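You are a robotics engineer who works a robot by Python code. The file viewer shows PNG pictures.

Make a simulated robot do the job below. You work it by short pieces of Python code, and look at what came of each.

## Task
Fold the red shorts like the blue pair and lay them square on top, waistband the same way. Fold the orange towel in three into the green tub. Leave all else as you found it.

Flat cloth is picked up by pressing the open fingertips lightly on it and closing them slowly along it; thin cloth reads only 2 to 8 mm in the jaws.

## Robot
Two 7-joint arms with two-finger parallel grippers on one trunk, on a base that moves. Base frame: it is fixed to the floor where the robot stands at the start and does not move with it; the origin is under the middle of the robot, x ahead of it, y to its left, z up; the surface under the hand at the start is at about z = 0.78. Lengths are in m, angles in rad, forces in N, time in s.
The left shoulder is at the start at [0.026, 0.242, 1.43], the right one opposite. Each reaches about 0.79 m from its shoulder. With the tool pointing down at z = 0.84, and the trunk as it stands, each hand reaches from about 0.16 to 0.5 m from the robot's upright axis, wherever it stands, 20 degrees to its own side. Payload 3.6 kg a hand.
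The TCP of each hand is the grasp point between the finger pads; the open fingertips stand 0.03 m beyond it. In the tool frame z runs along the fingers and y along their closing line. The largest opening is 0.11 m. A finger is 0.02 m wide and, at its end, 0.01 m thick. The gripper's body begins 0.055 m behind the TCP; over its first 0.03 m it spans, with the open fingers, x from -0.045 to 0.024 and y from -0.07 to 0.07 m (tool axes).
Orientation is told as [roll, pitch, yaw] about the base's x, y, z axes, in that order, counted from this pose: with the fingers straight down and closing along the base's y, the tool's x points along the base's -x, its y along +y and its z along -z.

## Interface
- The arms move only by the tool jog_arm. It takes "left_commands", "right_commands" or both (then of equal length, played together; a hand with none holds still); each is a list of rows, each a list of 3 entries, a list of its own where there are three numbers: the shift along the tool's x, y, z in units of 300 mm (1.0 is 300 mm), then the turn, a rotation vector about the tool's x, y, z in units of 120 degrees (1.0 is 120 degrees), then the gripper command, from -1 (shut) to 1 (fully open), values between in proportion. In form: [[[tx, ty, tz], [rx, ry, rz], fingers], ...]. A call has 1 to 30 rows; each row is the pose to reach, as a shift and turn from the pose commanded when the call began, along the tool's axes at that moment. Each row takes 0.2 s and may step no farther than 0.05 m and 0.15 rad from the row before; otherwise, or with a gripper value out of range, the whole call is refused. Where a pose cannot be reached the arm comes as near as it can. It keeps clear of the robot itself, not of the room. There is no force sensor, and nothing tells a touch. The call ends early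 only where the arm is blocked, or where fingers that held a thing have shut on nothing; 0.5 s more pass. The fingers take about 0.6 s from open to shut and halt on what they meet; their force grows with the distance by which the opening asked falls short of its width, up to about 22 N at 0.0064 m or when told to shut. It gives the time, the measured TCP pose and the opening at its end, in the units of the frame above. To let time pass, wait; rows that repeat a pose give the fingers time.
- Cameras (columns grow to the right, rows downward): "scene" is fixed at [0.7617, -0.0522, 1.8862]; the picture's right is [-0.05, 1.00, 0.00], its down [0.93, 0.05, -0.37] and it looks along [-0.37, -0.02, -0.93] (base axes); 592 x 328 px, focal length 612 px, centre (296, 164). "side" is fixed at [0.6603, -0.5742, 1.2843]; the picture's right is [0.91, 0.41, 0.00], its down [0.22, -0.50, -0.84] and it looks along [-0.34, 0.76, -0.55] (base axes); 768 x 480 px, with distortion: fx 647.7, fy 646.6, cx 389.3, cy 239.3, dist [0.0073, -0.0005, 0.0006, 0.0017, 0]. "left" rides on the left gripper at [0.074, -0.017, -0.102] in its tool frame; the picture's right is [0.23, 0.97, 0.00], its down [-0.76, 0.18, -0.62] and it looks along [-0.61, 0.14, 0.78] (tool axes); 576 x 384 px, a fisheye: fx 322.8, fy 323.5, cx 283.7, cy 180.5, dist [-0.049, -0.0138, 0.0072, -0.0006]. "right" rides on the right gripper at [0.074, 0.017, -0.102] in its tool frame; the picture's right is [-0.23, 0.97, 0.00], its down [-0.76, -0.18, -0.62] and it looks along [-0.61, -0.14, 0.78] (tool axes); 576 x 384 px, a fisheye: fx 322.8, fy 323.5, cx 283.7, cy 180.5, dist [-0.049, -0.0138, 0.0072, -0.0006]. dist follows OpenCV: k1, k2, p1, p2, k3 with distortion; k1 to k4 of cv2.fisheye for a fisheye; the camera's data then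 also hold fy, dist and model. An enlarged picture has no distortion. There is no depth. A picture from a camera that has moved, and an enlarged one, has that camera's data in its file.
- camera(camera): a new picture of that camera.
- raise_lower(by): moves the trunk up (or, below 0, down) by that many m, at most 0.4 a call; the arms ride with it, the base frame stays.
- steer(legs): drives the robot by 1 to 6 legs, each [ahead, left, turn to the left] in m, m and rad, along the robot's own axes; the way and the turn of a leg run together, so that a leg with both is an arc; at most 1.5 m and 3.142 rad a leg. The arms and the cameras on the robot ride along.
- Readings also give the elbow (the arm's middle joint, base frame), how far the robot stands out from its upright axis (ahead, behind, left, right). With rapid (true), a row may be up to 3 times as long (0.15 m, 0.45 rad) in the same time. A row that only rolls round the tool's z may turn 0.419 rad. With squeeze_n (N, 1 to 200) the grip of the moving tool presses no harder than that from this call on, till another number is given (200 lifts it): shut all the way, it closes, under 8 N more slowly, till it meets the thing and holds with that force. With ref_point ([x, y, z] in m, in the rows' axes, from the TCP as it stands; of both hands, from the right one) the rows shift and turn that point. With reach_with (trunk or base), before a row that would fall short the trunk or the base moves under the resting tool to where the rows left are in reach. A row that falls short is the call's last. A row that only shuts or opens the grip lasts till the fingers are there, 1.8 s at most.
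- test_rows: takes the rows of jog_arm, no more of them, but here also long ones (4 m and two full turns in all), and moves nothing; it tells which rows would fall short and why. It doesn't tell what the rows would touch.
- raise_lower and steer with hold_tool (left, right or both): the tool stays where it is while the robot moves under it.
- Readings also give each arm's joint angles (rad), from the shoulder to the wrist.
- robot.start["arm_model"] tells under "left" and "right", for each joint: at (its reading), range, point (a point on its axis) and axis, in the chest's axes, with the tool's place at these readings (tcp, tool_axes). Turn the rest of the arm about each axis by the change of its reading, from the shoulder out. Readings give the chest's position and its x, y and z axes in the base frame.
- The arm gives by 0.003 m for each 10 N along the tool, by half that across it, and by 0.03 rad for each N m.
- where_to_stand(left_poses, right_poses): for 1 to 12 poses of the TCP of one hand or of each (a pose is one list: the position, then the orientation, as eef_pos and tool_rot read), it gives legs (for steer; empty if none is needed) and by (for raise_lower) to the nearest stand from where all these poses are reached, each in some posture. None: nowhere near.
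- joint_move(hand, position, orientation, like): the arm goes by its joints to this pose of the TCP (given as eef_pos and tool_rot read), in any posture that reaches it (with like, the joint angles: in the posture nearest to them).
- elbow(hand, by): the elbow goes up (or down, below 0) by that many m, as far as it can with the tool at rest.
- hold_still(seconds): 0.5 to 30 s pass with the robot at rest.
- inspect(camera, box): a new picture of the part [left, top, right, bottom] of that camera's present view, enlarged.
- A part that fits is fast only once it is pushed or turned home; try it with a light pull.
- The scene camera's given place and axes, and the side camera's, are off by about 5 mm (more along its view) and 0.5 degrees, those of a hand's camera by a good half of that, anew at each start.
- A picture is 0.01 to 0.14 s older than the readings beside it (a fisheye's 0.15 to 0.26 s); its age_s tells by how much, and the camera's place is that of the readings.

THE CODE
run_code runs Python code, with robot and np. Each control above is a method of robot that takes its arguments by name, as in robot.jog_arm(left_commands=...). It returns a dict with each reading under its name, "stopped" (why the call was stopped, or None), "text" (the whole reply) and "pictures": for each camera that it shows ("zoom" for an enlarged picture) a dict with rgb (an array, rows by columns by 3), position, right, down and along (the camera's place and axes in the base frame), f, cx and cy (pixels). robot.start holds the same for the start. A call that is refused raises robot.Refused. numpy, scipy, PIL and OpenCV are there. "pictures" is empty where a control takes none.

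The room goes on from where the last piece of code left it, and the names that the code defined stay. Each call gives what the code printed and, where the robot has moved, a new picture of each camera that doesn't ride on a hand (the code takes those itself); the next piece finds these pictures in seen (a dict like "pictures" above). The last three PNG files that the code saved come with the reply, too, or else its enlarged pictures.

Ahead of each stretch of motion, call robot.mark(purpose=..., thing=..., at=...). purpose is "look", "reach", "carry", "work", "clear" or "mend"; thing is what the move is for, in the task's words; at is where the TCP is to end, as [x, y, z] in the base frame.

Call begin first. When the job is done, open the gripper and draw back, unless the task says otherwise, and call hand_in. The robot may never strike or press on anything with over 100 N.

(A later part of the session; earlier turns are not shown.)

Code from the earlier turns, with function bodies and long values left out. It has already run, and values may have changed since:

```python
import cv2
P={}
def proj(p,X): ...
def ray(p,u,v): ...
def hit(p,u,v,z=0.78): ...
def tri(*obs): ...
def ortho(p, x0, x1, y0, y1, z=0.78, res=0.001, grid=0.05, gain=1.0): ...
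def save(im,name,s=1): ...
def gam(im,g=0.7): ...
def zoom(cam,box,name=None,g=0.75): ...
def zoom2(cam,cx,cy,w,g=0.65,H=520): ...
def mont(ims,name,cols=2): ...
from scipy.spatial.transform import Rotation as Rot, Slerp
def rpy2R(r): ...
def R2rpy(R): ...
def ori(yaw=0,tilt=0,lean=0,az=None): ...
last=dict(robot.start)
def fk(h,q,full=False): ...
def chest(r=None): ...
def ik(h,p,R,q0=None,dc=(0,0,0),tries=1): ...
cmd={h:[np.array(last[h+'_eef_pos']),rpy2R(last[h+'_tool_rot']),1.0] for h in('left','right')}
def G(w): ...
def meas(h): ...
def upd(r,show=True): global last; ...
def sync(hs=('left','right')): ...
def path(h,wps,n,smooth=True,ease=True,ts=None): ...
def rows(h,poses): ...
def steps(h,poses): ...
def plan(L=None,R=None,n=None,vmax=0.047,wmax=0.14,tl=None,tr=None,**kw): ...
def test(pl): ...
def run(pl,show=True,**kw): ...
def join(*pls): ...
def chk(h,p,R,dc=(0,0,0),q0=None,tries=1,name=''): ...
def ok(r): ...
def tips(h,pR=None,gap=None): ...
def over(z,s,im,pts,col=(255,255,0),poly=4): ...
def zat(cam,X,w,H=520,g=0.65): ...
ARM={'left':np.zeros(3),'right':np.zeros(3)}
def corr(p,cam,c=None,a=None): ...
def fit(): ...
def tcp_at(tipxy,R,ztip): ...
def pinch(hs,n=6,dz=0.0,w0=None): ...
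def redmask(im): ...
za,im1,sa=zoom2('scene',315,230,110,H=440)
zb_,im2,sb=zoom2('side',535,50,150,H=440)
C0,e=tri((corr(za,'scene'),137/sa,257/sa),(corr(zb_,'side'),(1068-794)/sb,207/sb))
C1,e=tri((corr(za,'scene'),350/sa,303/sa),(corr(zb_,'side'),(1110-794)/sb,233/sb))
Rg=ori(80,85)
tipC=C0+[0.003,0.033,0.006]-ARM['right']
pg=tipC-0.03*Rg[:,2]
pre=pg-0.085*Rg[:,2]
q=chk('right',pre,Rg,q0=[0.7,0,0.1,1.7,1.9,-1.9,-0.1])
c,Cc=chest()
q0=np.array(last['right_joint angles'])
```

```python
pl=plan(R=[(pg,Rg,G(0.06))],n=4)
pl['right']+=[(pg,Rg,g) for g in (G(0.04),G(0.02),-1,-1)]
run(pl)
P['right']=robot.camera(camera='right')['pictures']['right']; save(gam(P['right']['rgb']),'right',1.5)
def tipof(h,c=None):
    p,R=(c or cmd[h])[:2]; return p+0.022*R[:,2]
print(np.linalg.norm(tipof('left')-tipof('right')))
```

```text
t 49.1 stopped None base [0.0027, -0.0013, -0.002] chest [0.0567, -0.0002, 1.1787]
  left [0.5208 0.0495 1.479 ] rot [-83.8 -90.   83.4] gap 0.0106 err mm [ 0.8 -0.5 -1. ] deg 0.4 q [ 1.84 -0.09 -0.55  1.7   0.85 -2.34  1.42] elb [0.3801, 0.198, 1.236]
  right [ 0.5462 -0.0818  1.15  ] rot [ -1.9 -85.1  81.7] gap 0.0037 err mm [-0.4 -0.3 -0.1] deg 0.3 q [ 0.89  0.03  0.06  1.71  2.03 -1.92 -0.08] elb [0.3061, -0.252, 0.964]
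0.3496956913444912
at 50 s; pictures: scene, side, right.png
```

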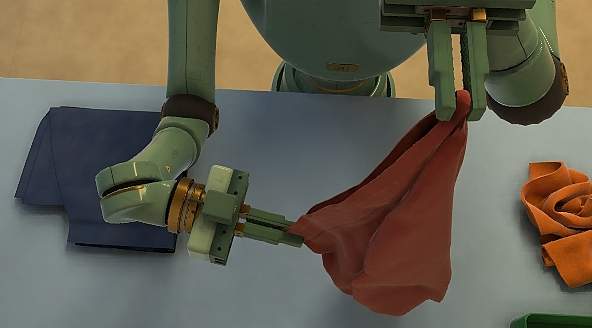

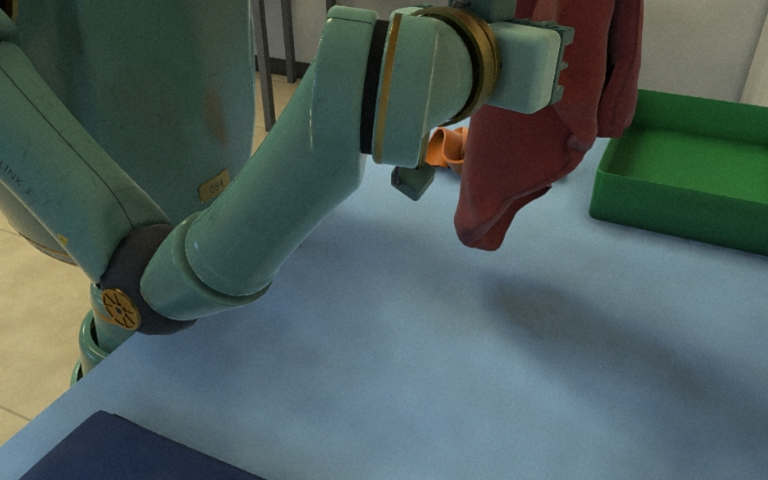

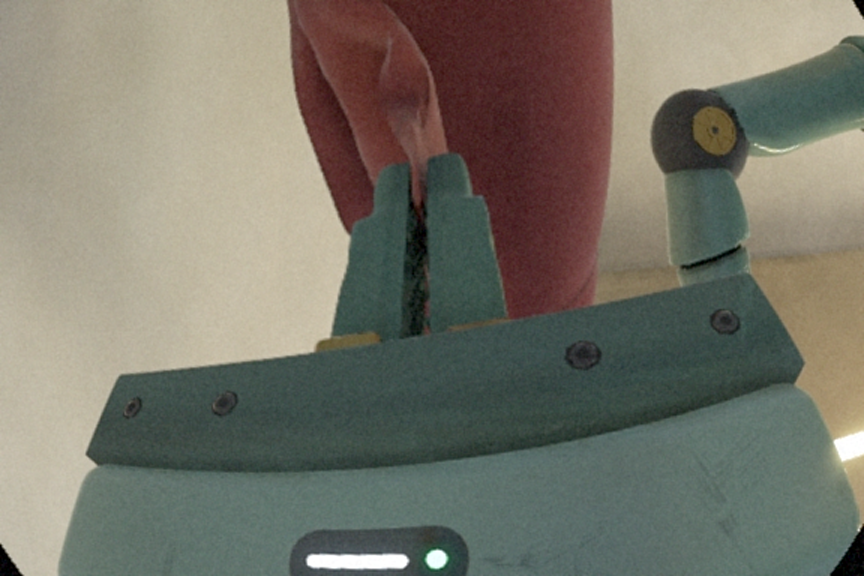

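```python
def tc(tip,R): return np.array(tip,float)-0.022*R[:,2]
yc=0.03
Lt,Rt=tipof('left'),tipof('right'); mid0=(Lt+Rt)/2; a0=np.arctan2((Lt-Rt)[2],(Lt-Rt)[1]); mid1=np.array([0.53,yc,1.34])
RL1,RR1=ori(-5,85),ori(72,68)
sl=Slerp([0,1],Rot.from_matrix([cmd['left'][1],RL1])); sr=Slerp([0,1],Rot.from_matrix([cmd['right'][1],RR1]))
Lw=[];Rw=[]
for t in(0.25,0.5,0.75,1):
    a=a0*(1-t); d=np.array([0,np.cos(a),np.sin(a)])*(0.35-0.01*np.sin(np.pi*t))/2; m=mid0+(mid1-mid0)*t
    A=sl(t).as_matrix();B_=sr(t).as_matrix()
    Lw.append((tc(m+d,A),A,None)); Rw.append((tc(m-d,B_),B_,None))
robot.mark(purpose='work',thing='red shorts, spread by the waistband',at=list(Lw[-1][0]))
pl=plan(L=Lw,R=Rw,n=12,tl=[1,2,3,4],tr=[1,2,3,4]); r=test(pl)
if ok(r):
    run(pl)
    for h in('left','right'): P[h]=robot.camera(camera=h)['pictures'][h]
    save(np.hstack([gam(P['right']['rgb']),gam(P['left']['rgb'])]),'hands',1.3)
```

```text
12 rows: every row is in reach
t 53.4 stopped None base [0.0027, -0.0013, -0.002] chest [0.0565, 0.0001, 1.1792]
  left [0.508  0.2055 1.3412] rot [  1.5 -84.8  -6.7] gap 0.0106 err mm [-0.2 -1.4 -0.7] deg 0.3 q [ 1.33  0.22 -0.19  2.28  1.19 -2.45  1.27] elb [0.369, 0.303, 1.0849]
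  right [ 0.5232 -0.1624  1.3481] rot [  0.1 -67.8  72.1] gap 0.0038 err mm [-0.5  2.  -0.1] deg 0.3 q [ 1.55  0.44 -0.21  1.54  2.34 -2.09  0.49] elb [0.3611, -0.3681, 1.1541]
at 55 s; pictures: scene, side, hands.png
```

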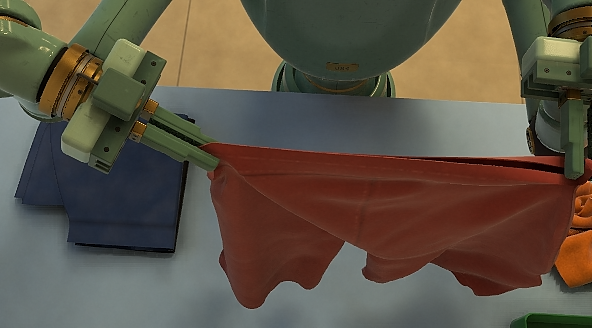

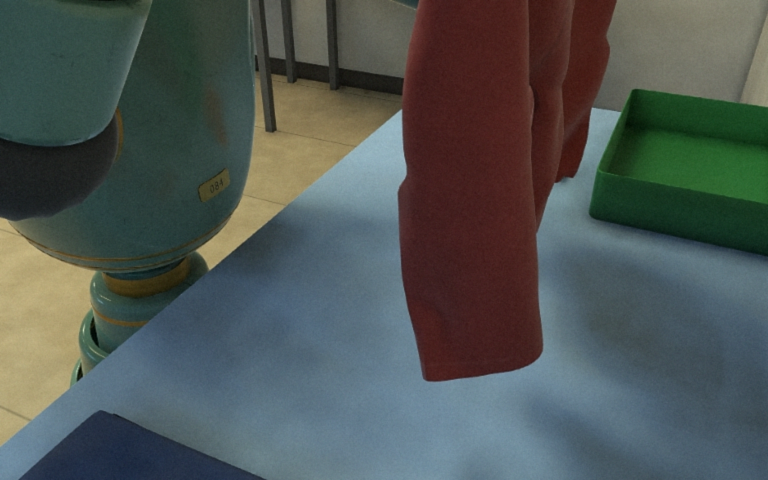

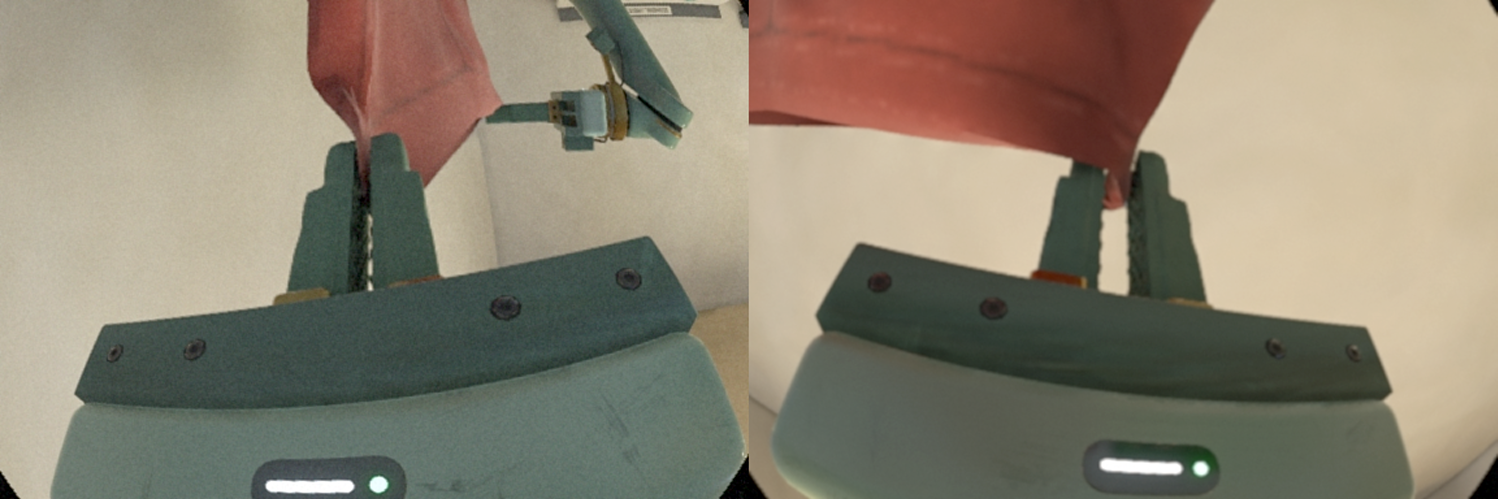

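```python
def drive(legs,**kw):
    b0=np.array(last['robot x, y, heading'])
    r=robot.steer(legs=legs,**kw); b1=np.array(r['robot x, y, heading'])
    Rz=Rot.from_euler('z',b1[2]-b0[2]).as_matrix()
    for h in cmd:
        if kw.get('hold_tool') in(h,'both'): continue
        cmd[h][0]=Rz@(cmd[h][0]-[b0[0],b0[1],0])+[b1[0],b1[1],0]; cmd[h][1]=Rz@cmd[h][1]
    upd(r); print([l for l in r['text'].split('\n') if 'reach' in l or 'bump' in l or 'block' in l]); return r
robot.mark(purpose='work',thing='red shorts, lay flat over the table edge',at=[0.08,0.22,0.95])
drive([[-0.38,0.015,0.0]])
yc=0.045; hw=0.1725
def pair(x,z,RL,RR,hw=hw,yc=yc): return (tc([x,yc+hw,z],RL),RL,None),(tc([x,yc-hw,z],RR),RR,None)
W=[pair(0.09,1.29,ori(0,80),ori(70,66)),pair(0.075,1.12,ori(8,62),ori(66,52)),pair(0.09,0.93,ori(18,40),ori(62,36)),pair(0.16,0.875,ori(22,33),ori(60,30)),pair(0.25,0.86,ori(25,28),ori(58,27))]
pl=plan(L=[w[0] for w in W],R=[w[1] for w in W],tl=np.cumsum([0.09,0.17,0.19,0.1,0.1]),tr=np.cumsum([0.09,0.17,0.19,0.1,0.1]),vmax=0.04); r=test(pl)
```

```text
t 59.2 stopped None base [-0.3811, 0.0138, 0.012] chest [-0.3264, 0.0146, 1.1792]
  left [0.1246 0.2228 1.3413] rot [  1.3 -84.7  -6.2] gap 0.0106 err mm [ 3.2 -6.3 -0.6] deg 0.8 q [ 1.33  0.22 -0.2   2.28  1.19 -2.44  1.27] elb [-0.0157, 0.3199, 1.0859]
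  right [ 0.142  -0.145   1.3482] rot [  0.1 -67.8  72.4] gap 0.0038 err mm [-0.1 -3.  -0. ] deg 0.4 q [ 1.55  0.44 -0.21  1.54  2.34 -2.09  0.49] elb [-0.02, -0.3511, 1.1542]
[]
24 rows: left hand would fall short: row 6, 7, 8, 9, 10, 11, 12, 13, 14, 15, 16 (row 6: joint 4 at its end (1 is at the shoulder); short by 0.009 m and 0.017 rad; another posture of the arm reaches the last pose; with reach_with the robot looks for a place from which the rows are in reach)
at 60 s; pictures: scene, side
```

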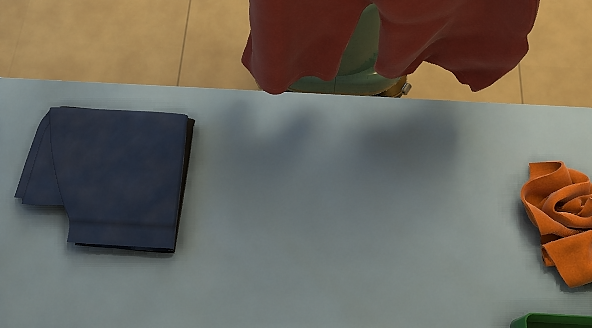

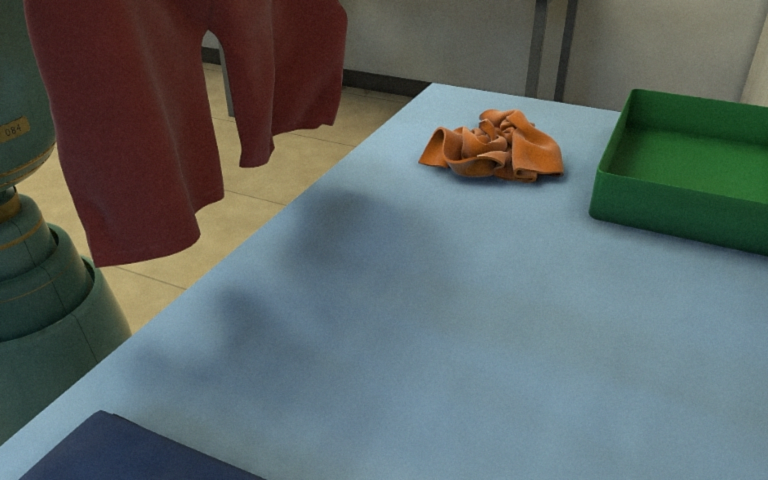

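```python
def drive(legs,**kw):
    m0={h:meas(h) for h in cmd}
    r=robot.steer(legs=legs,**kw); upd(r,False)
    for h in cmd:
        if kw.get('hold_tool') in(h,'both'): continue
        p1,R1=meas(h); Rz=R1@m0[h][1].T
        cmd[h][0]=p1+Rz@(cmd[h][0]-m0[h][0]); cmd[h][1]=Rz@cmd[h][1]
    upd(r); print([l for l in r['text'].split('\n') if 'reach' in l or 'bump' in l or 'block' in l]); return r
sync(); cmd['left'][0]+=[0,0.0014,0.0007]; cmd['right'][0]+=[0.0005,-0.002,0]
for tilt1,x1 in((62,0.085),(58,0.085),(62,0.10)):
    W=[pair(x1+0.01,1.27,ori(0,tilt1+6),ori(70,62)),pair(x1,1.12,ori(8,tilt1-14),ori(66,50)),pair(0.10,0.93,ori(18,34),ori(62,36)),pair(0.17,0.875,ori(22,30),ori(60,30)),pair(0.25,0.86,ori(25,28),ori(58,27))]
    ts=np.cumsum([0.11,0.15,0.19,0.1,0.1])
    pl=plan(L=[w[0] for w in W],R=[w[1] for w in W],tl=ts,tr=ts,vmax=0.04); r=test(pl)
    if ok(r): break
if ok(r): run(pl)
```

```text
24 rows: every row is in reach
t 69.2 stopped None base [-0.381, 0.0138, 0.012] chest [-0.3269, 0.0148, 1.179]
  left [0.2405 0.2116 0.8803] rot [  0.1 -28.1  25. ] gap 0.0106 err mm [-0.1 -1.5  0.9] deg 0.1 q [ 1.22  0.46 -1.19  1.43  1.2  -1.8   1.86] elb [-0.0501, 0.374, 1.045]
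  right [ 0.2438 -0.1333  0.8797] rot [  0.3 -27.3  58.3] gap 0.0038 err mm [-0.9  2.7  0.1] deg 0.6 q [ 0.92  0.2  -0.35  1.25  1.33 -1.9  -0.06] elb [-0.073, -0.277, 0.973]
at 70 s; pictures: scene, side
```

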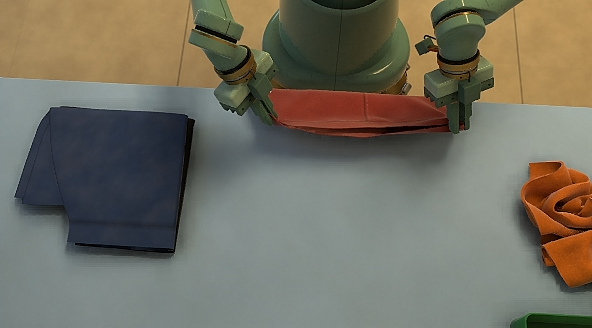

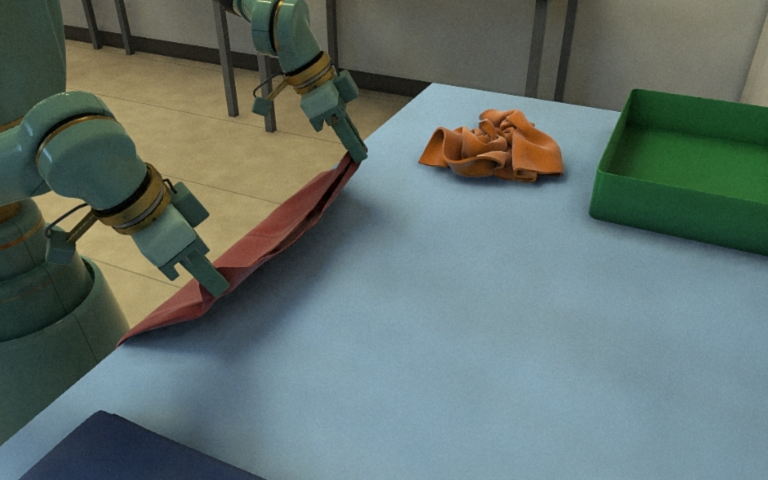

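```python
robot.mark(purpose='work',thing='red shorts, draw flat onto the table',at=[0.62,0.21,0.88])
drive([[0.378,0.0,-0.008]])
```

```text
t 76.2 stopped None base [-0.0076, 0.0145, -0.003] chest [0.0494, 0.0148, 1.179]
  left [0.6182 0.2057 0.8798] rot [  0.2 -28.1  24.4] gap 0.0106 err mm [-0.2 -1.5  0.9] deg 0.1 q [ 1.22  0.46 -1.19  1.43  1.2  -1.8   1.86] elb [0.329, 0.371, 1.0439]
  right [ 0.6184 -0.1392  0.8791] rot [ -0.1 -26.9  57.3] gap 0.0038 err mm [-0.9  2.7  0.1] deg 0.6 q [ 0.92  0.2  -0.36  1.26  1.32 -1.9  -0.05] elb [0.2999, -0.2791, 0.9731]
[]
at 76 s; pictures: scene, side
```

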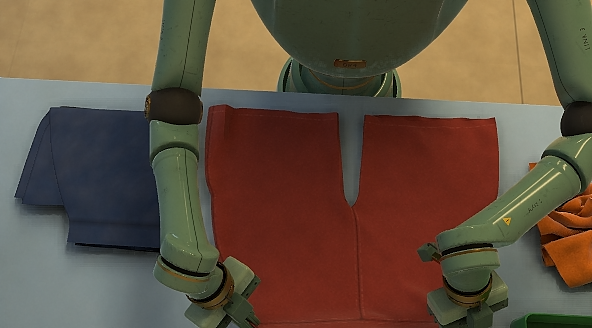

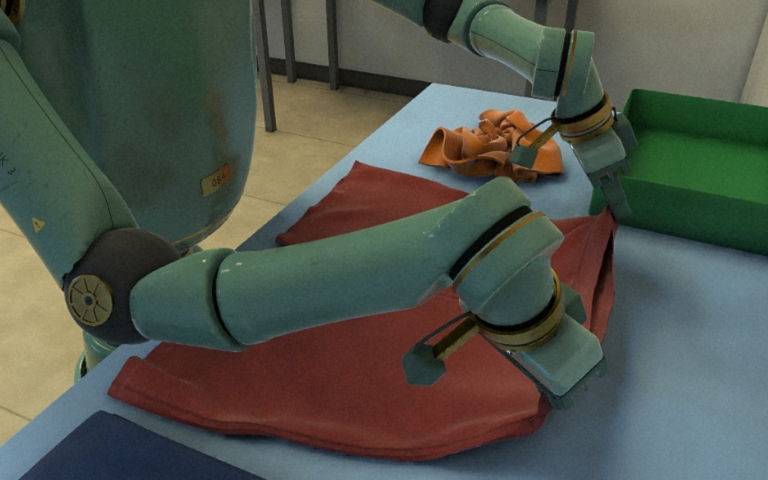

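```python
def scene_ortho(x0=0.14,x1=0.66,y0=-0.65,y1=0.45,z=0.785,res=0.00075,grid=0.05,g=0.65):
    """ortho picture from a mosaic of enlarged scene pictures"""
    p=corr(robot.camera(camera='scene')['pictures']['scene'],'scene')
    im=ortho(p,x0,x1,y0,y1,z,res,grid=None)
    cs=proj(p,np.array([[x,y,z] for x in(x0,x1) for y in(y0,y1)]))
    u0,u1=max(0,cs[:,0].min()),min(592,cs[:,0].max()); v0,v1=max(0,cs[:,1].min()),min(328,cs[:,1].max())
    w=int(max(100,592*res/0.0019)); h=int(w*328/592)
    Y,X=np.meshgrid(np.arange(y0,y1,res),np.arange(x0,x1,res)); Wd=np.stack([X,Y,np.full_like(X,z)],-1)
    for v in np.linspace(v0,max(v0,v1-h),int(np.ceil((v1-v0-h)/(h*0.95)))+1 if v1-v0>h else 1):
        for u in np.linspace(u0,max(u0,u1-w),int(np.ceil((u1-u0-w)/(w*0.95)))+1 if u1-u0>w else 1):
            uu=int(min(u,592-w)); vv=int(min(v,328-h))
            q=corr(robot.inspect(camera='scene',box=[uu,vv,uu+w,vv+h])['pictures']['zoom'],'scene')
            uv=proj(q,Wd).astype(np.float32); m=(uv[...,0]>1)&(uv[...,0]<590)&(uv[...,1]>1)&(uv[...,1]<326)
            im[m]=cv2.remap(q['rgb'],uv[...,0],uv[...,1],cv2.INTER_LINEAR)[m]
    return gridon(gam(im,g),x0,x1,y0,y1,res,grid)
def gridon(im,x0,x1,y0,y1,res,grid):
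    im=im.copy()
    if not grid: return im
    ov=im.copy()
    for x in np.arange(np.ceil(x0/grid-1e-6)*grid,x1,grid):
        r=int(round((x-x0)/res)); cv2.line(ov,(0,r),(im.shape[1],r),(255,255,255),1)
        for I in(im,ov): cv2.putText(I,f'{x:.2f}',(2,r-2),0,0.45,(255,255,0),1)
    for y in np.arange(np.ceil(y0/grid-1e-6)*grid,y1,grid):
        c=int(round((y-y0)/res)); cv2.line(ov,(c,0),(c,im.shape[0]),(255,255,255),1)
        for I in(im,ov): cv2.putText(I,f'{y:.2f}',(c+2,12),0,0.45,(255,255,0),1)
    return cv2.addWeighted(im,0.8,ov,0.2,0)
save(scene_ortho(),'o')
z,im,s=zoom2('side',330,400,480,H=800); save(im,'z1')
```

```text
at 76 s; pictures: o.png, z1.png
```

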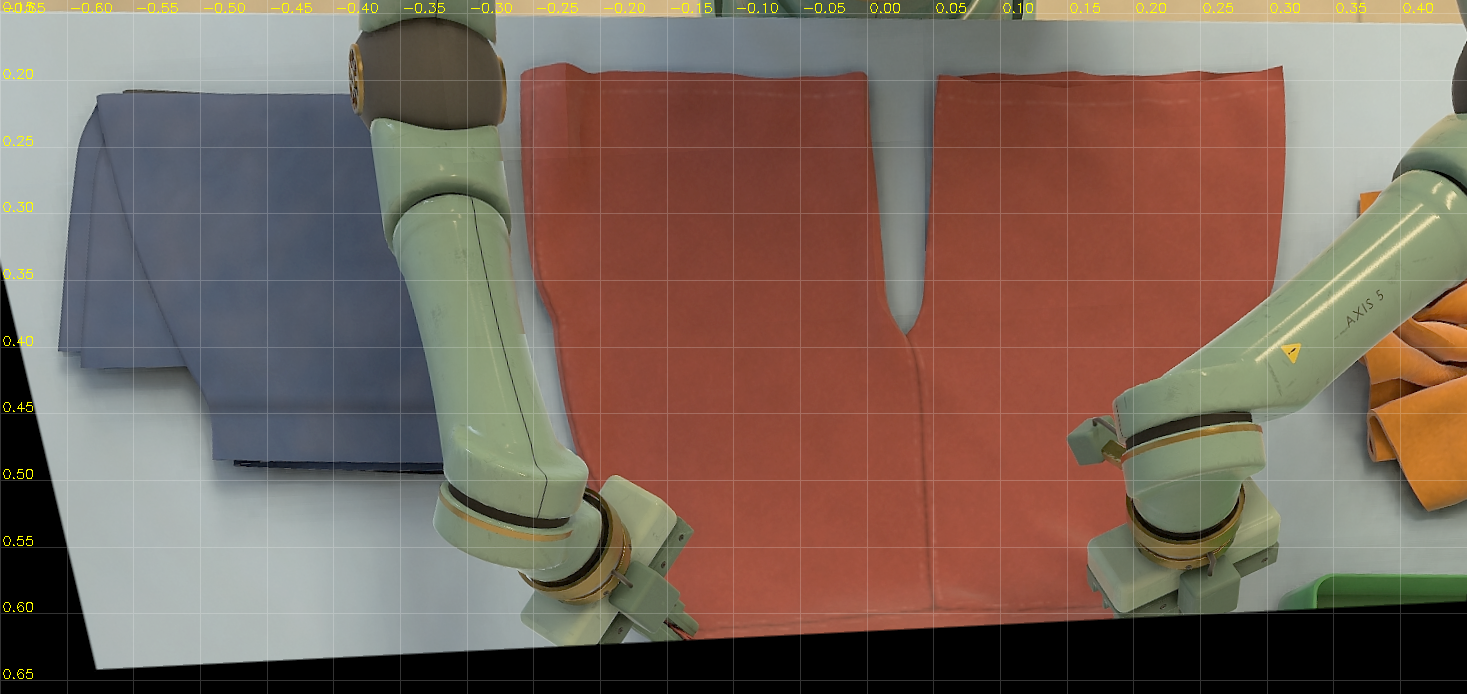

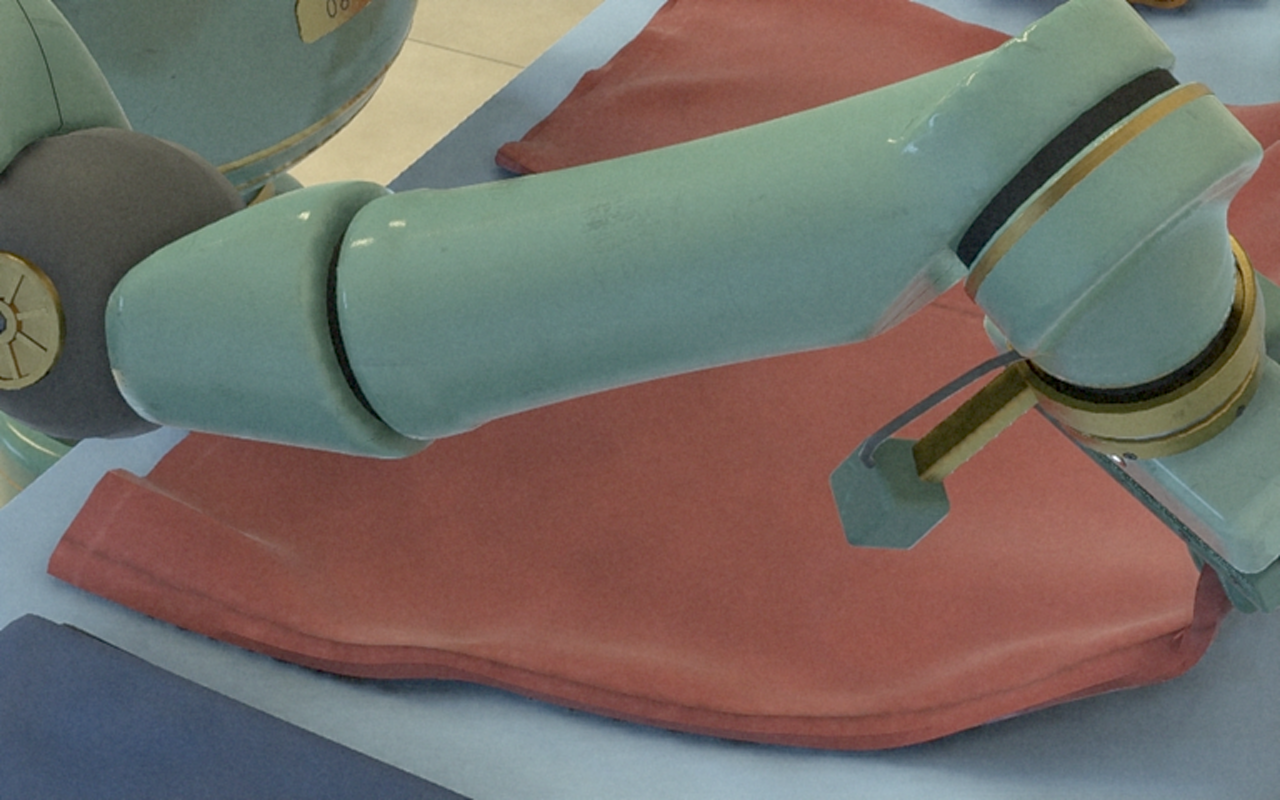

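```python
def T(h,wps,name=''):
    pl=plan(**{'L' if h=='left' else 'R':wps},vmax=0.06,wmax=0.2)
    n=len(pl[h]); idx=np.unique(np.linspace(0,n-1,min(n,30)).round().astype(int))
    r=robot.test_rows(**{h+'_commands':rows(h,[pl[h][i] for i in idx])}); print(name,len(idx),r['text'][:260]); return r
# near (right) hand at the left hem corner, for base shifts
for by in(0.10,0.15,0.20):
  for bx in(0,-0.04):
    for tilt in(-10,-30):
        Rg=ori(0,tilt); p=tcp_at([0.225-bx,0.30-by],Rg,0.78)
        T('right',[([0.48,-0.1,0.93],ori(35,10),None),(p+[0.03,-0.03,0.07],Rg,None),(p,Rg,None)],f'R by{by} bx{bx} tilt{tilt}')
```

```text
R by0.1 bx0 tilt-10 16 every row is in reach
R by0.1 bx0 tilt-30 15 every row is in reach
R by0.1 bx-0.04 tilt-10 15 every row is in reach
R by0.1 bx-0.04 tilt-30 15 every row is in reach
R by0.15 bx0 tilt-10 15 every row is in reach
R by0.15 bx0 tilt-30 14 every row is in reach
R by0.15 bx-0.04 tilt-10 14 every row is in reach
R by0.15 bx-0.04 tilt-30 13 every row is in reach
R by0.2 bx0 tilt-10 14 right hand would fall short: row 11, 12, 13, 14 (row 11: the arm would meet the robot's body; short by 0.013 m and 0.035 rad; another posture of the arm reaches the last pose; with reach_with the robot looks for a place from which the rows are in reach)
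R by0.2 bx0 tilt-30 12 every row is in reach
R by0.2 bx-0.04 tilt-10 13 every row is in reach
R by0.2 bx-0.04 tilt-30 12 every row is in reach
at 76 s; pictures: scene, side
```

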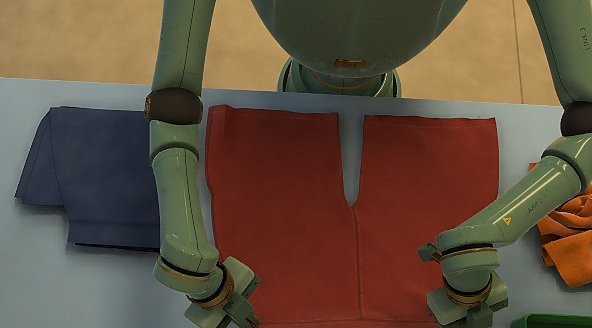

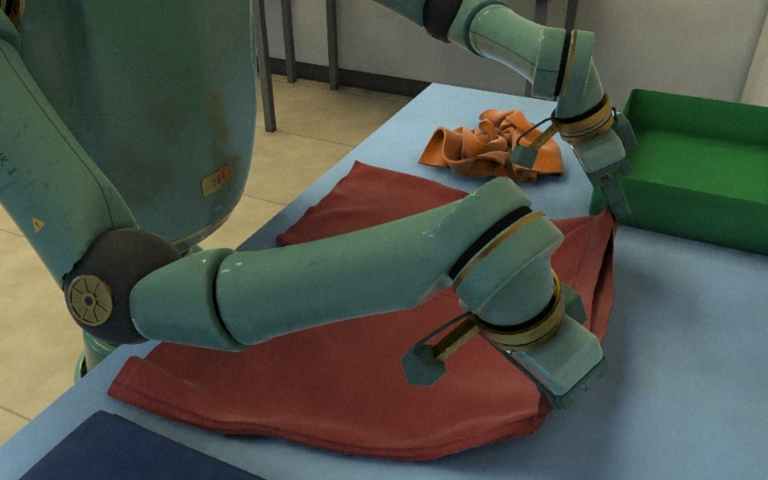

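```python
for by in(0.0,0.04,0.07):
    for tilt,lean in((-20,0),(-35,0),(-5,0)):
        Rg=ori(0,tilt); p=tcp_at([0.225,0.295-by],Rg,0.78)
        T('right',[([0.48,-0.1,0.93],ori(35,10),None),(p+[0.03,-0.03,0.07],Rg,None),(p,Rg,None)],f'R by{by} tilt{tilt}')
for by in(0.0,-0.05,-0.1):
    for yaw,tilt in((-30,45),(-30,55),(-10,45)):
        Rg=ori(yaw,tilt); p=tc([0.645,-0.15-by,0.795],Rg)
        T('left',[([0.63,0.03,0.95],ori(0,40),None),(p,Rg,None)],f'L by{by} {yaw} tilt{tilt}')
```

```text
R by0.0 tilt-20 18 right hand would fall short: row 13, 14, 15, 16, 17, 18 (row 13: joint 2 at its end (1 is at the shoulder); short by 0.011 m and 0.017 rad; no clear posture reaches the last pose from here; it does with the base 0.0 m ahead and 0.1 to the left; it does with th
R by0.0 tilt-35 18 right hand would fall short: row 13, 14, 15, 16, 17, 18 (row 13: joint 2 at its end (1 is at the shoulder); short by 0.021 m and 0.052 rad; no clear posture reaches the last pose from here; it does with the base 0.0 m ahead and 0.1 to the left; it does with th
R by0.0 tilt-5 18 right hand would fall short: row 13, 14, 15, 16, 17, 18 (row 13: joint 2 at its end (1 is at the shoulder); short by 0.009 m and 0.017 rad; no clear posture reaches the last pose from here; it does with the base 0.0 m ahead and 0.1 to the left; with reach_with
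R by0.04 tilt-20 17 right hand would fall short: row 14, 15, 16, 17 (row 14: joint 2 at its end (1 is at the shoulder); short by 0.017 m and 0.035 rad; no clear posture reaches the last pose from here; it does with the base 0.071 m ahead and 0.071 to the left; it does with the to
R by0.04 tilt-35 17 right hand would fall short: row 13, 14, 15, 16, 17 (row 13: joint 2 at its end (1 is at the shoulder); short by 0.003 m and 0.0 rad; no clear posture reaches the last pose from here; it does with the base 0.071 m ahead and 0.071 to the left; it does with the 
R by0.04 tilt-5 17 right hand would fall short: row 14, 15, 16, 17 (row 14: joint 2 at its end (1 is at the shoulder); short by 0.019 m and 0.035 rad; no clear posture reaches the last pose from here; it does with the base 0.0 m ahead and 0.1 to the left; it does with the tool t
R by0.07 tilt-20 16 right hand would fall short: row 15, 16 (row 15: joint 2 at its end (1 is at the shoulder); short by 0.01 m and 0.0 rad; no clear posture reaches the last pose from here; it does with the base 0.071 m ahead and 0.071 to the left; it does with the tool turned b
R by0.07 tilt-35 16 right hand would fall short: row 15, 16 (row 15: joint 2 at its end (1 is at the shoulder); short by 0.028 m and 0.0 rad; no clear posture reaches the last pose from here; it does with the base 0.071 m ahead and 0.071 to the left; it does with the tool turned 
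R by0.07 tilt-5 16 right hand would fall short: row 15, 16 (row 15: joint 2 at its end (1 is at the shoulder); short by 0.02 m and 0.0 rad; no clear posture reaches the last pose from here; it does with the base 0.0 m ahead and 0.1 to the left; it does with the tool turned by [0
L by0.0 -30 tilt45 8 every row is in reach
L by0.0 -30 tilt55 8 every row is in reach
L by0.0 -10 tilt45 9 left hand would fall short: row 9 (row 9: joint 2 at its end (1 is at the shoulder); short by 0.037 m and 0.017 rad; the last pose is in reach with the trunk moved by -0.15 m; with reach_with the robot looks for a place from which the rows are in reach)
L by-0.05 -30 tilt45 8 every row is in reach
L by-0.05 -30 tilt55 8 every row is in reach
L by-0.05 -10 tilt45 8 every row is in reach
L by-0.1 -30 tilt45 7 every row is in reach
L by-0.1 -30 tilt55 8 every row is in reach
L by-0.1 -10 tilt45 7 every row is in reach
at 76 s; pictures: scene, side
```

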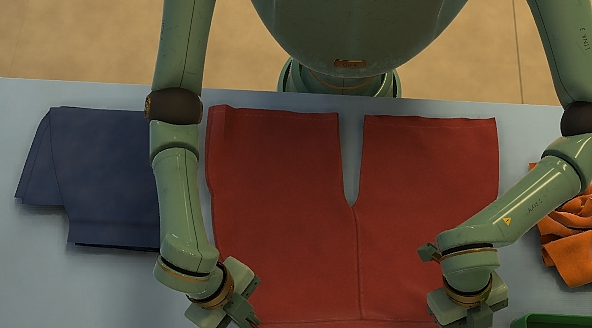

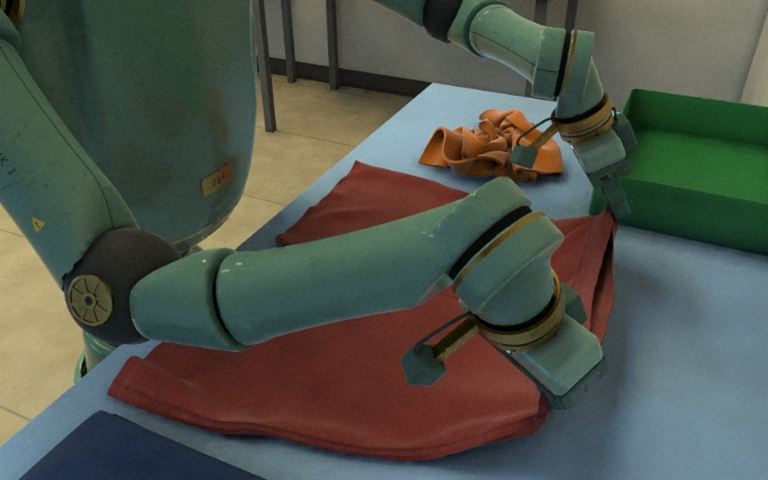

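```python
print(tipof('left'),tipof('right'))
RL,RR=ori(25,28),ori(58,25)
robot.mark(purpose='work',thing='red shorts, set the waistband down',at=[0.64,-0.14,0.815])
l1,r1=pair(0.637,0.83,RL,RR,hw=0.1705,yc=0.031); l2,r2=pair(0.643,0.797,RL,RR,hw=0.170,yc=0.027)
pl=plan(L=[l1,l2],R=[r1,r2],n=5); run(pl)
robot.mark(purpose='clear',thing='red shorts, right waistband corner',at=[0.48,-0.08,0.95])
p,R,_=cmd['right']; out=R[:,1]*-1
pl=plan(R=[(p+0.004*out,R,G(0.045)),(p+0.012*out+[0,0,0.02],R,G(0.06)),(p+0.01*out+[-0.02,0,0.08],ori(52,22),G(0.06)),([0.46,-0.03,0.95],ori(30,5),G(0.055))],tr=[3,4.5,6.5,12],n=13); r=test(pl)
if ok(r): run(pl)
```

```text
[0.6278 0.2116 0.8595] [ 0.6247 -0.1337  0.8593]
t 77.9 stopped None base [-0.0077, 0.0145, -0.003] chest [0.0482, 0.0149, 1.179]
  left [0.6325 0.1911 0.8194] rot [  0.2 -28.2  24.9] gap 0.0106 err mm [-1.1 -1.5  3. ] deg 0.3 q [ 1.17  0.35 -1.23  1.2   1.04 -1.6   1.77] elb [0.3311, 0.336, 1.0239]
  right [ 0.6362 -0.1473  0.8198] rot [  0.2 -25.5  58.1] gap 0.0042 err mm [-1.9  3.6  2.9] deg 0.5 q [ 0.96  0.16 -0.38  0.97  1.21 -1.67 -0.31] elb [0.3079, -0.267, 0.9811]
13 rows: every row is in reach
t 81.2 stopped None base [-0.0077, 0.0145, -0.003] chest [0.0486, 0.0151, 1.1794]
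  left [0.6328 0.1916 0.8181] rot [  0.2 -28.1  24.9] gap 0.0106 err mm [-0.8 -1.   1.7] deg 0.2 q [ 1.16  0.35 -1.23  1.19  1.04 -1.6   1.76] elb [0.33, 0.3361, 1.0242]
  right [ 0.4577 -0.0288  0.9514] rot [-0.1 -5.4 30.6] gap 0.0544 err mm [-2.3  1.2  1.4] deg 0.7 q [ 1.23  0.29 -1.09  1.79  2.   -2.42  1.66] elb [0.342, -0.2921, 1.0428]
at 81 s; pictures: scene, side
```

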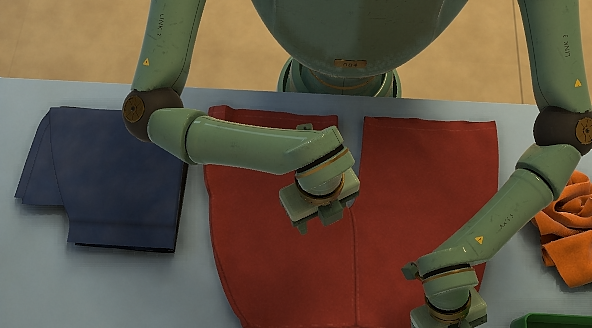

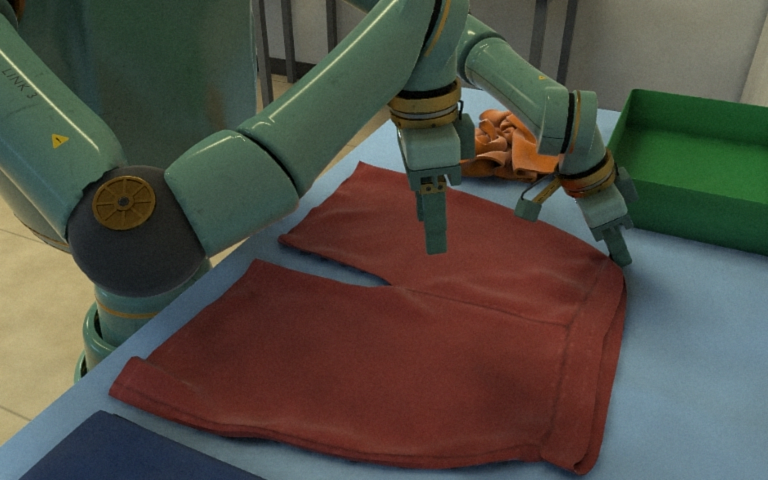

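```python
sync()
save(scene_ortho(y0=-0.35,y1=0.40,res=0.0006),'o')
ps=corr(robot.camera(camera='side')['pictures']['side'],'side')
save(gridon(gam(ortho(ps,0.14,0.74,-0.35,0.40,0.785,0.0006,None),0.65),0.14,0.74,-0.35,0.40,0.0006,0.05),'o2')
```

```text
at 81 s; pictures: o.png, o2.png
```

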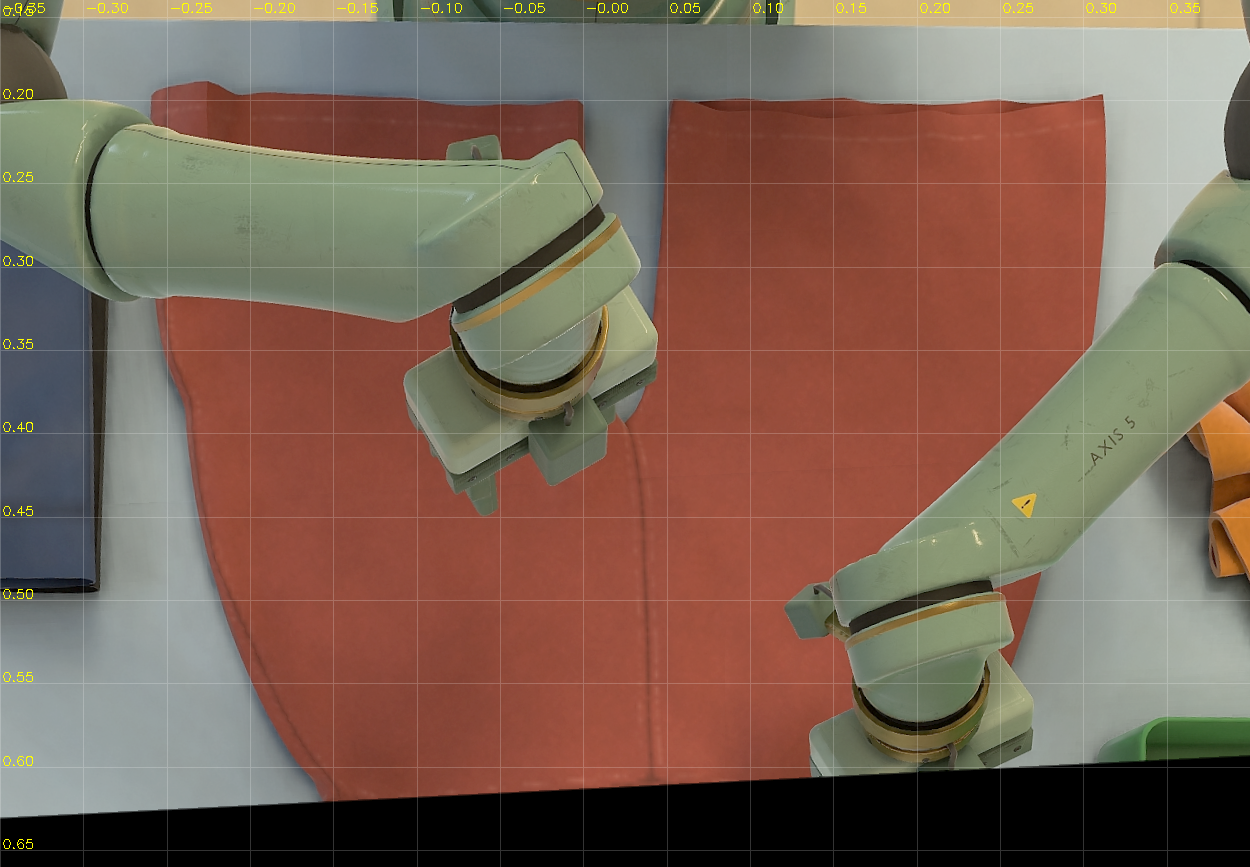

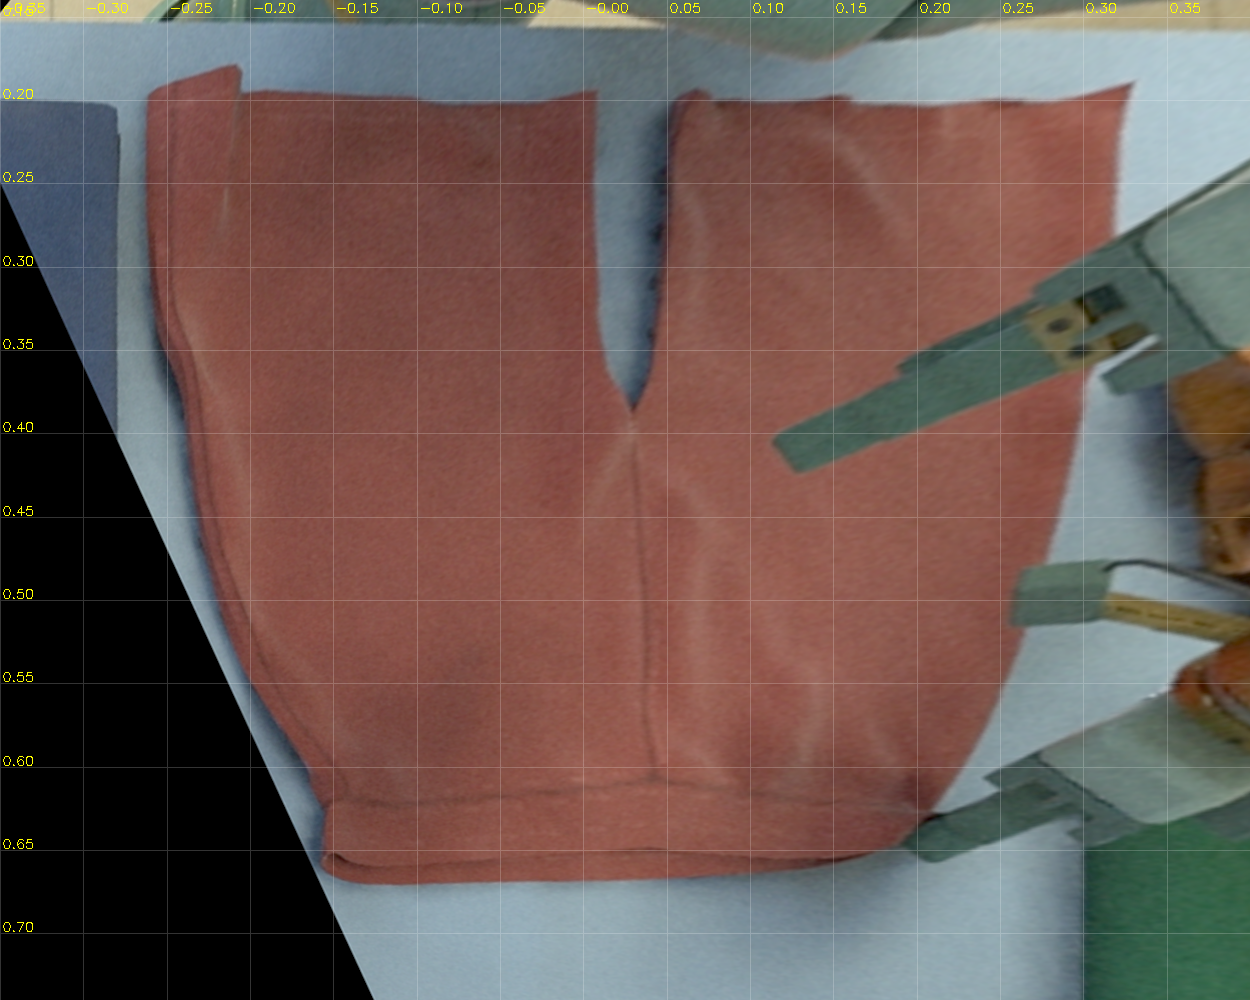

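```python
RgR=ori(0,-22,2)
print(RgR[:,1],RgR[:,2])
pgR=tcp_at([0.226,0.302],RgR,0.780)
robot.mark(purpose='reach',thing='red shorts, left hem corner',at=list(pgR))
r=drive([[0,0.115,0]],hold_tool='left'); print(r['text'].split('\n')[6:8])
sync(['right'])
```

```text
[0.0131 0.9994 0.0324] [-0.3744  0.0349 -0.9266]
t 84.2 stopped None base [-0.007, 0.1267, -0.007] chest [0.0492, 0.1277, 1.1785]
  left [0.6332 0.1892 0.8186] rot [  0.3 -28.1  24.9] gap 0.0106 err mm [ 0.4 -2.4  0.5] deg 0.1 q [ 1.22  0.03 -1.27  0.93  1.   -1.62  1.85] elb [0.3461, 0.3501, 1.03]
  right [0.4582 0.0836 0.9511] rot [ 0.3 -5.3 30.6] gap 0.0544 err mm [0. 0. 0.] deg 0.0 q [ 1.23  0.29 -1.09  1.79  2.01 -2.42  1.66] elb [0.3428, -0.1789, 1.0419]
[]
['right_eef_pos: [0.4582, 0.0836, 0.9511]', 'right_tool_rot: [0.005, -0.093, 0.534]']
at 84 s; pictures: scene, side
```

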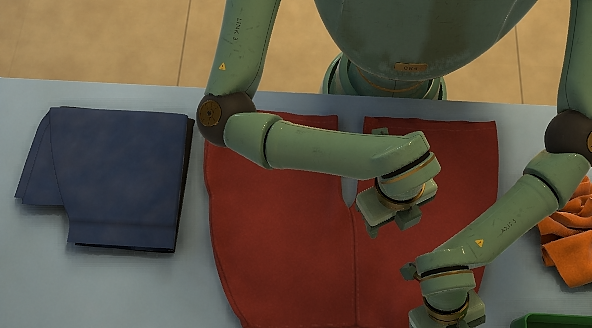

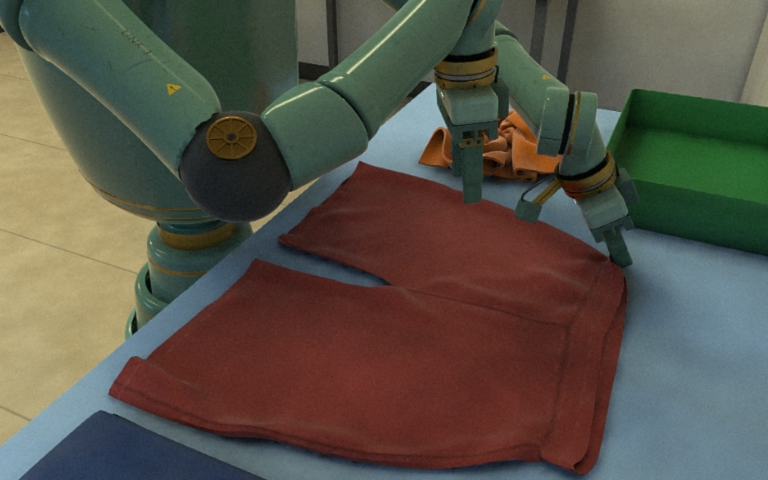

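```python
sync(['left'])
for tilt in(-22,-10,0,-35):
    RgR=ori(0,tilt,-2); pgR=tcp_at([0.226,0.302],RgR,0.780)
    T('right',[([0.34,0.2,0.89],ori(10,tilt*0.7),None),(pgR+[0.008,-0.005,0.035],RgR,None),(pgR,RgR,None)],f'tilt {tilt}')
```

```text
tilt -22 9 right hand would fall short: row 6, 7, 8, 9 (row 6: the arm would meet the other arm; short by 0.018 m and 0.017 rad; no clear posture reaches the last pose from here; it does with the base 0.0 m ahead and 0.1 to the left; it does with the tool turned by [0.24
tilt -10 9 right hand would fall short: row 6, 7, 8, 9 (row 6: the arm would meet the other arm; short by 0.01 m and 0.017 rad; no clear posture reaches the last pose from here; it does with the base 0.0 m ahead and 0.1 to the left; it does with the tool turned by [0.262
tilt 0 9 right hand would fall short: row 6, 7, 8, 9 (row 6: the arm would meet the other arm; short by 0.004 m and 0.0 rad; another posture of the arm reaches the last pose; with reach_with the robot looks for a place from which the rows are in reach)
tilt -35 10 right hand would fall short: row 6, 7, 8, 9, 10 (row 6: the arm would meet the other arm; short by 0.004 m and 0.017 rad; no clear posture reaches the last pose from here; it does with the base 0.1 m ahead and 0.0 to the left; it does with the tool turned by [
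at 84 s; pictures: scene, side
```

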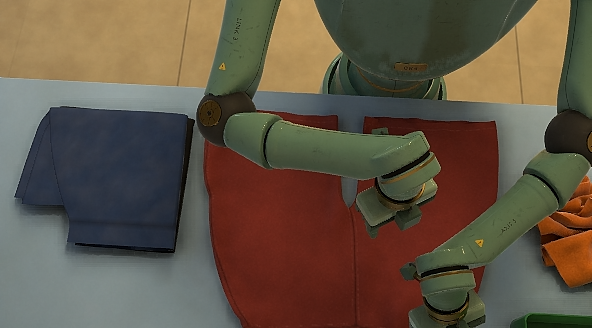

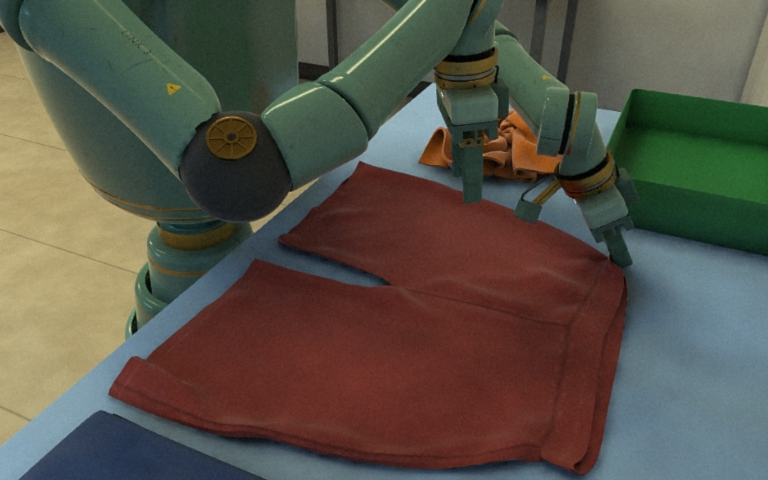

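```python
for yaw,tilt,xy in((-45,-30,[0.212,0.299]),(-45,-40,[0.212,0.299]),(-30,-30,[0.22,0.30]),(-60,-35,[0.212,0.295]),(-45,-20,[0.212,0.299])):
    RgR=ori(yaw,tilt,0); pgR=tcp_at(xy,RgR,0.780)
    T('right',[([0.34,0.16,0.89],ori(yaw*0.5,tilt*0.7),None),(pgR+[0.008,-0.015,0.035],RgR,None),(pgR,RgR,None)],f'yaw {yaw} tilt {tilt}')
    chk('right',pgR,RgR)
```

```text
yaw -45 tilt -30 12 every row is in reach
 right [0.223 0.288 0.811] err 0.0 q [ 0.65 -0.11 -1.26  1.65  1.51 -1.92  2.85] elbow [ 0.22 -0.05  0.91]
yaw -45 tilt -40 12 every row is in reach
 right [0.226 0.285 0.809] err 0.0 q [ 0.61 -0.06 -1.18  1.63  1.59 -1.81  2.67] elbow [ 0.21 -0.07  0.9 ]
yaw -30 tilt -30 11 every row is in reach
 right [0.233 0.292 0.811] err 0.0 q [ 0.78 -0.17 -1.3   1.49  1.7  -1.95  2.62] elbow [ 0.25 -0.03  0.93]
yaw -60 tilt -35 13 right hand would fall short: row 13 (row 13: joint 2, 5 at its end (1 is at the shoulder); short by 0.012 m and 0.0 rad; another posture of the arm reaches the last pose; with reach_with the robot looks for a place from which the rows are in reach)
 right [0.221 0.28  0.81 ] err 0.0 q [ 0.47 -0.05 -1.14  1.79  1.33 -1.85  2.95] elbow [ 0.18 -0.07  0.88]
yaw -45 tilt -20 12 every row is in reach
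 right [0.219 0.292 0.812] err 0.0005 q [ 1.56 -0.29 -2.06  1.65  1.77 -0.97  2.97] elbow [ 0.35 -0.    1.11]
at 84 s; pictures: scene, side
```

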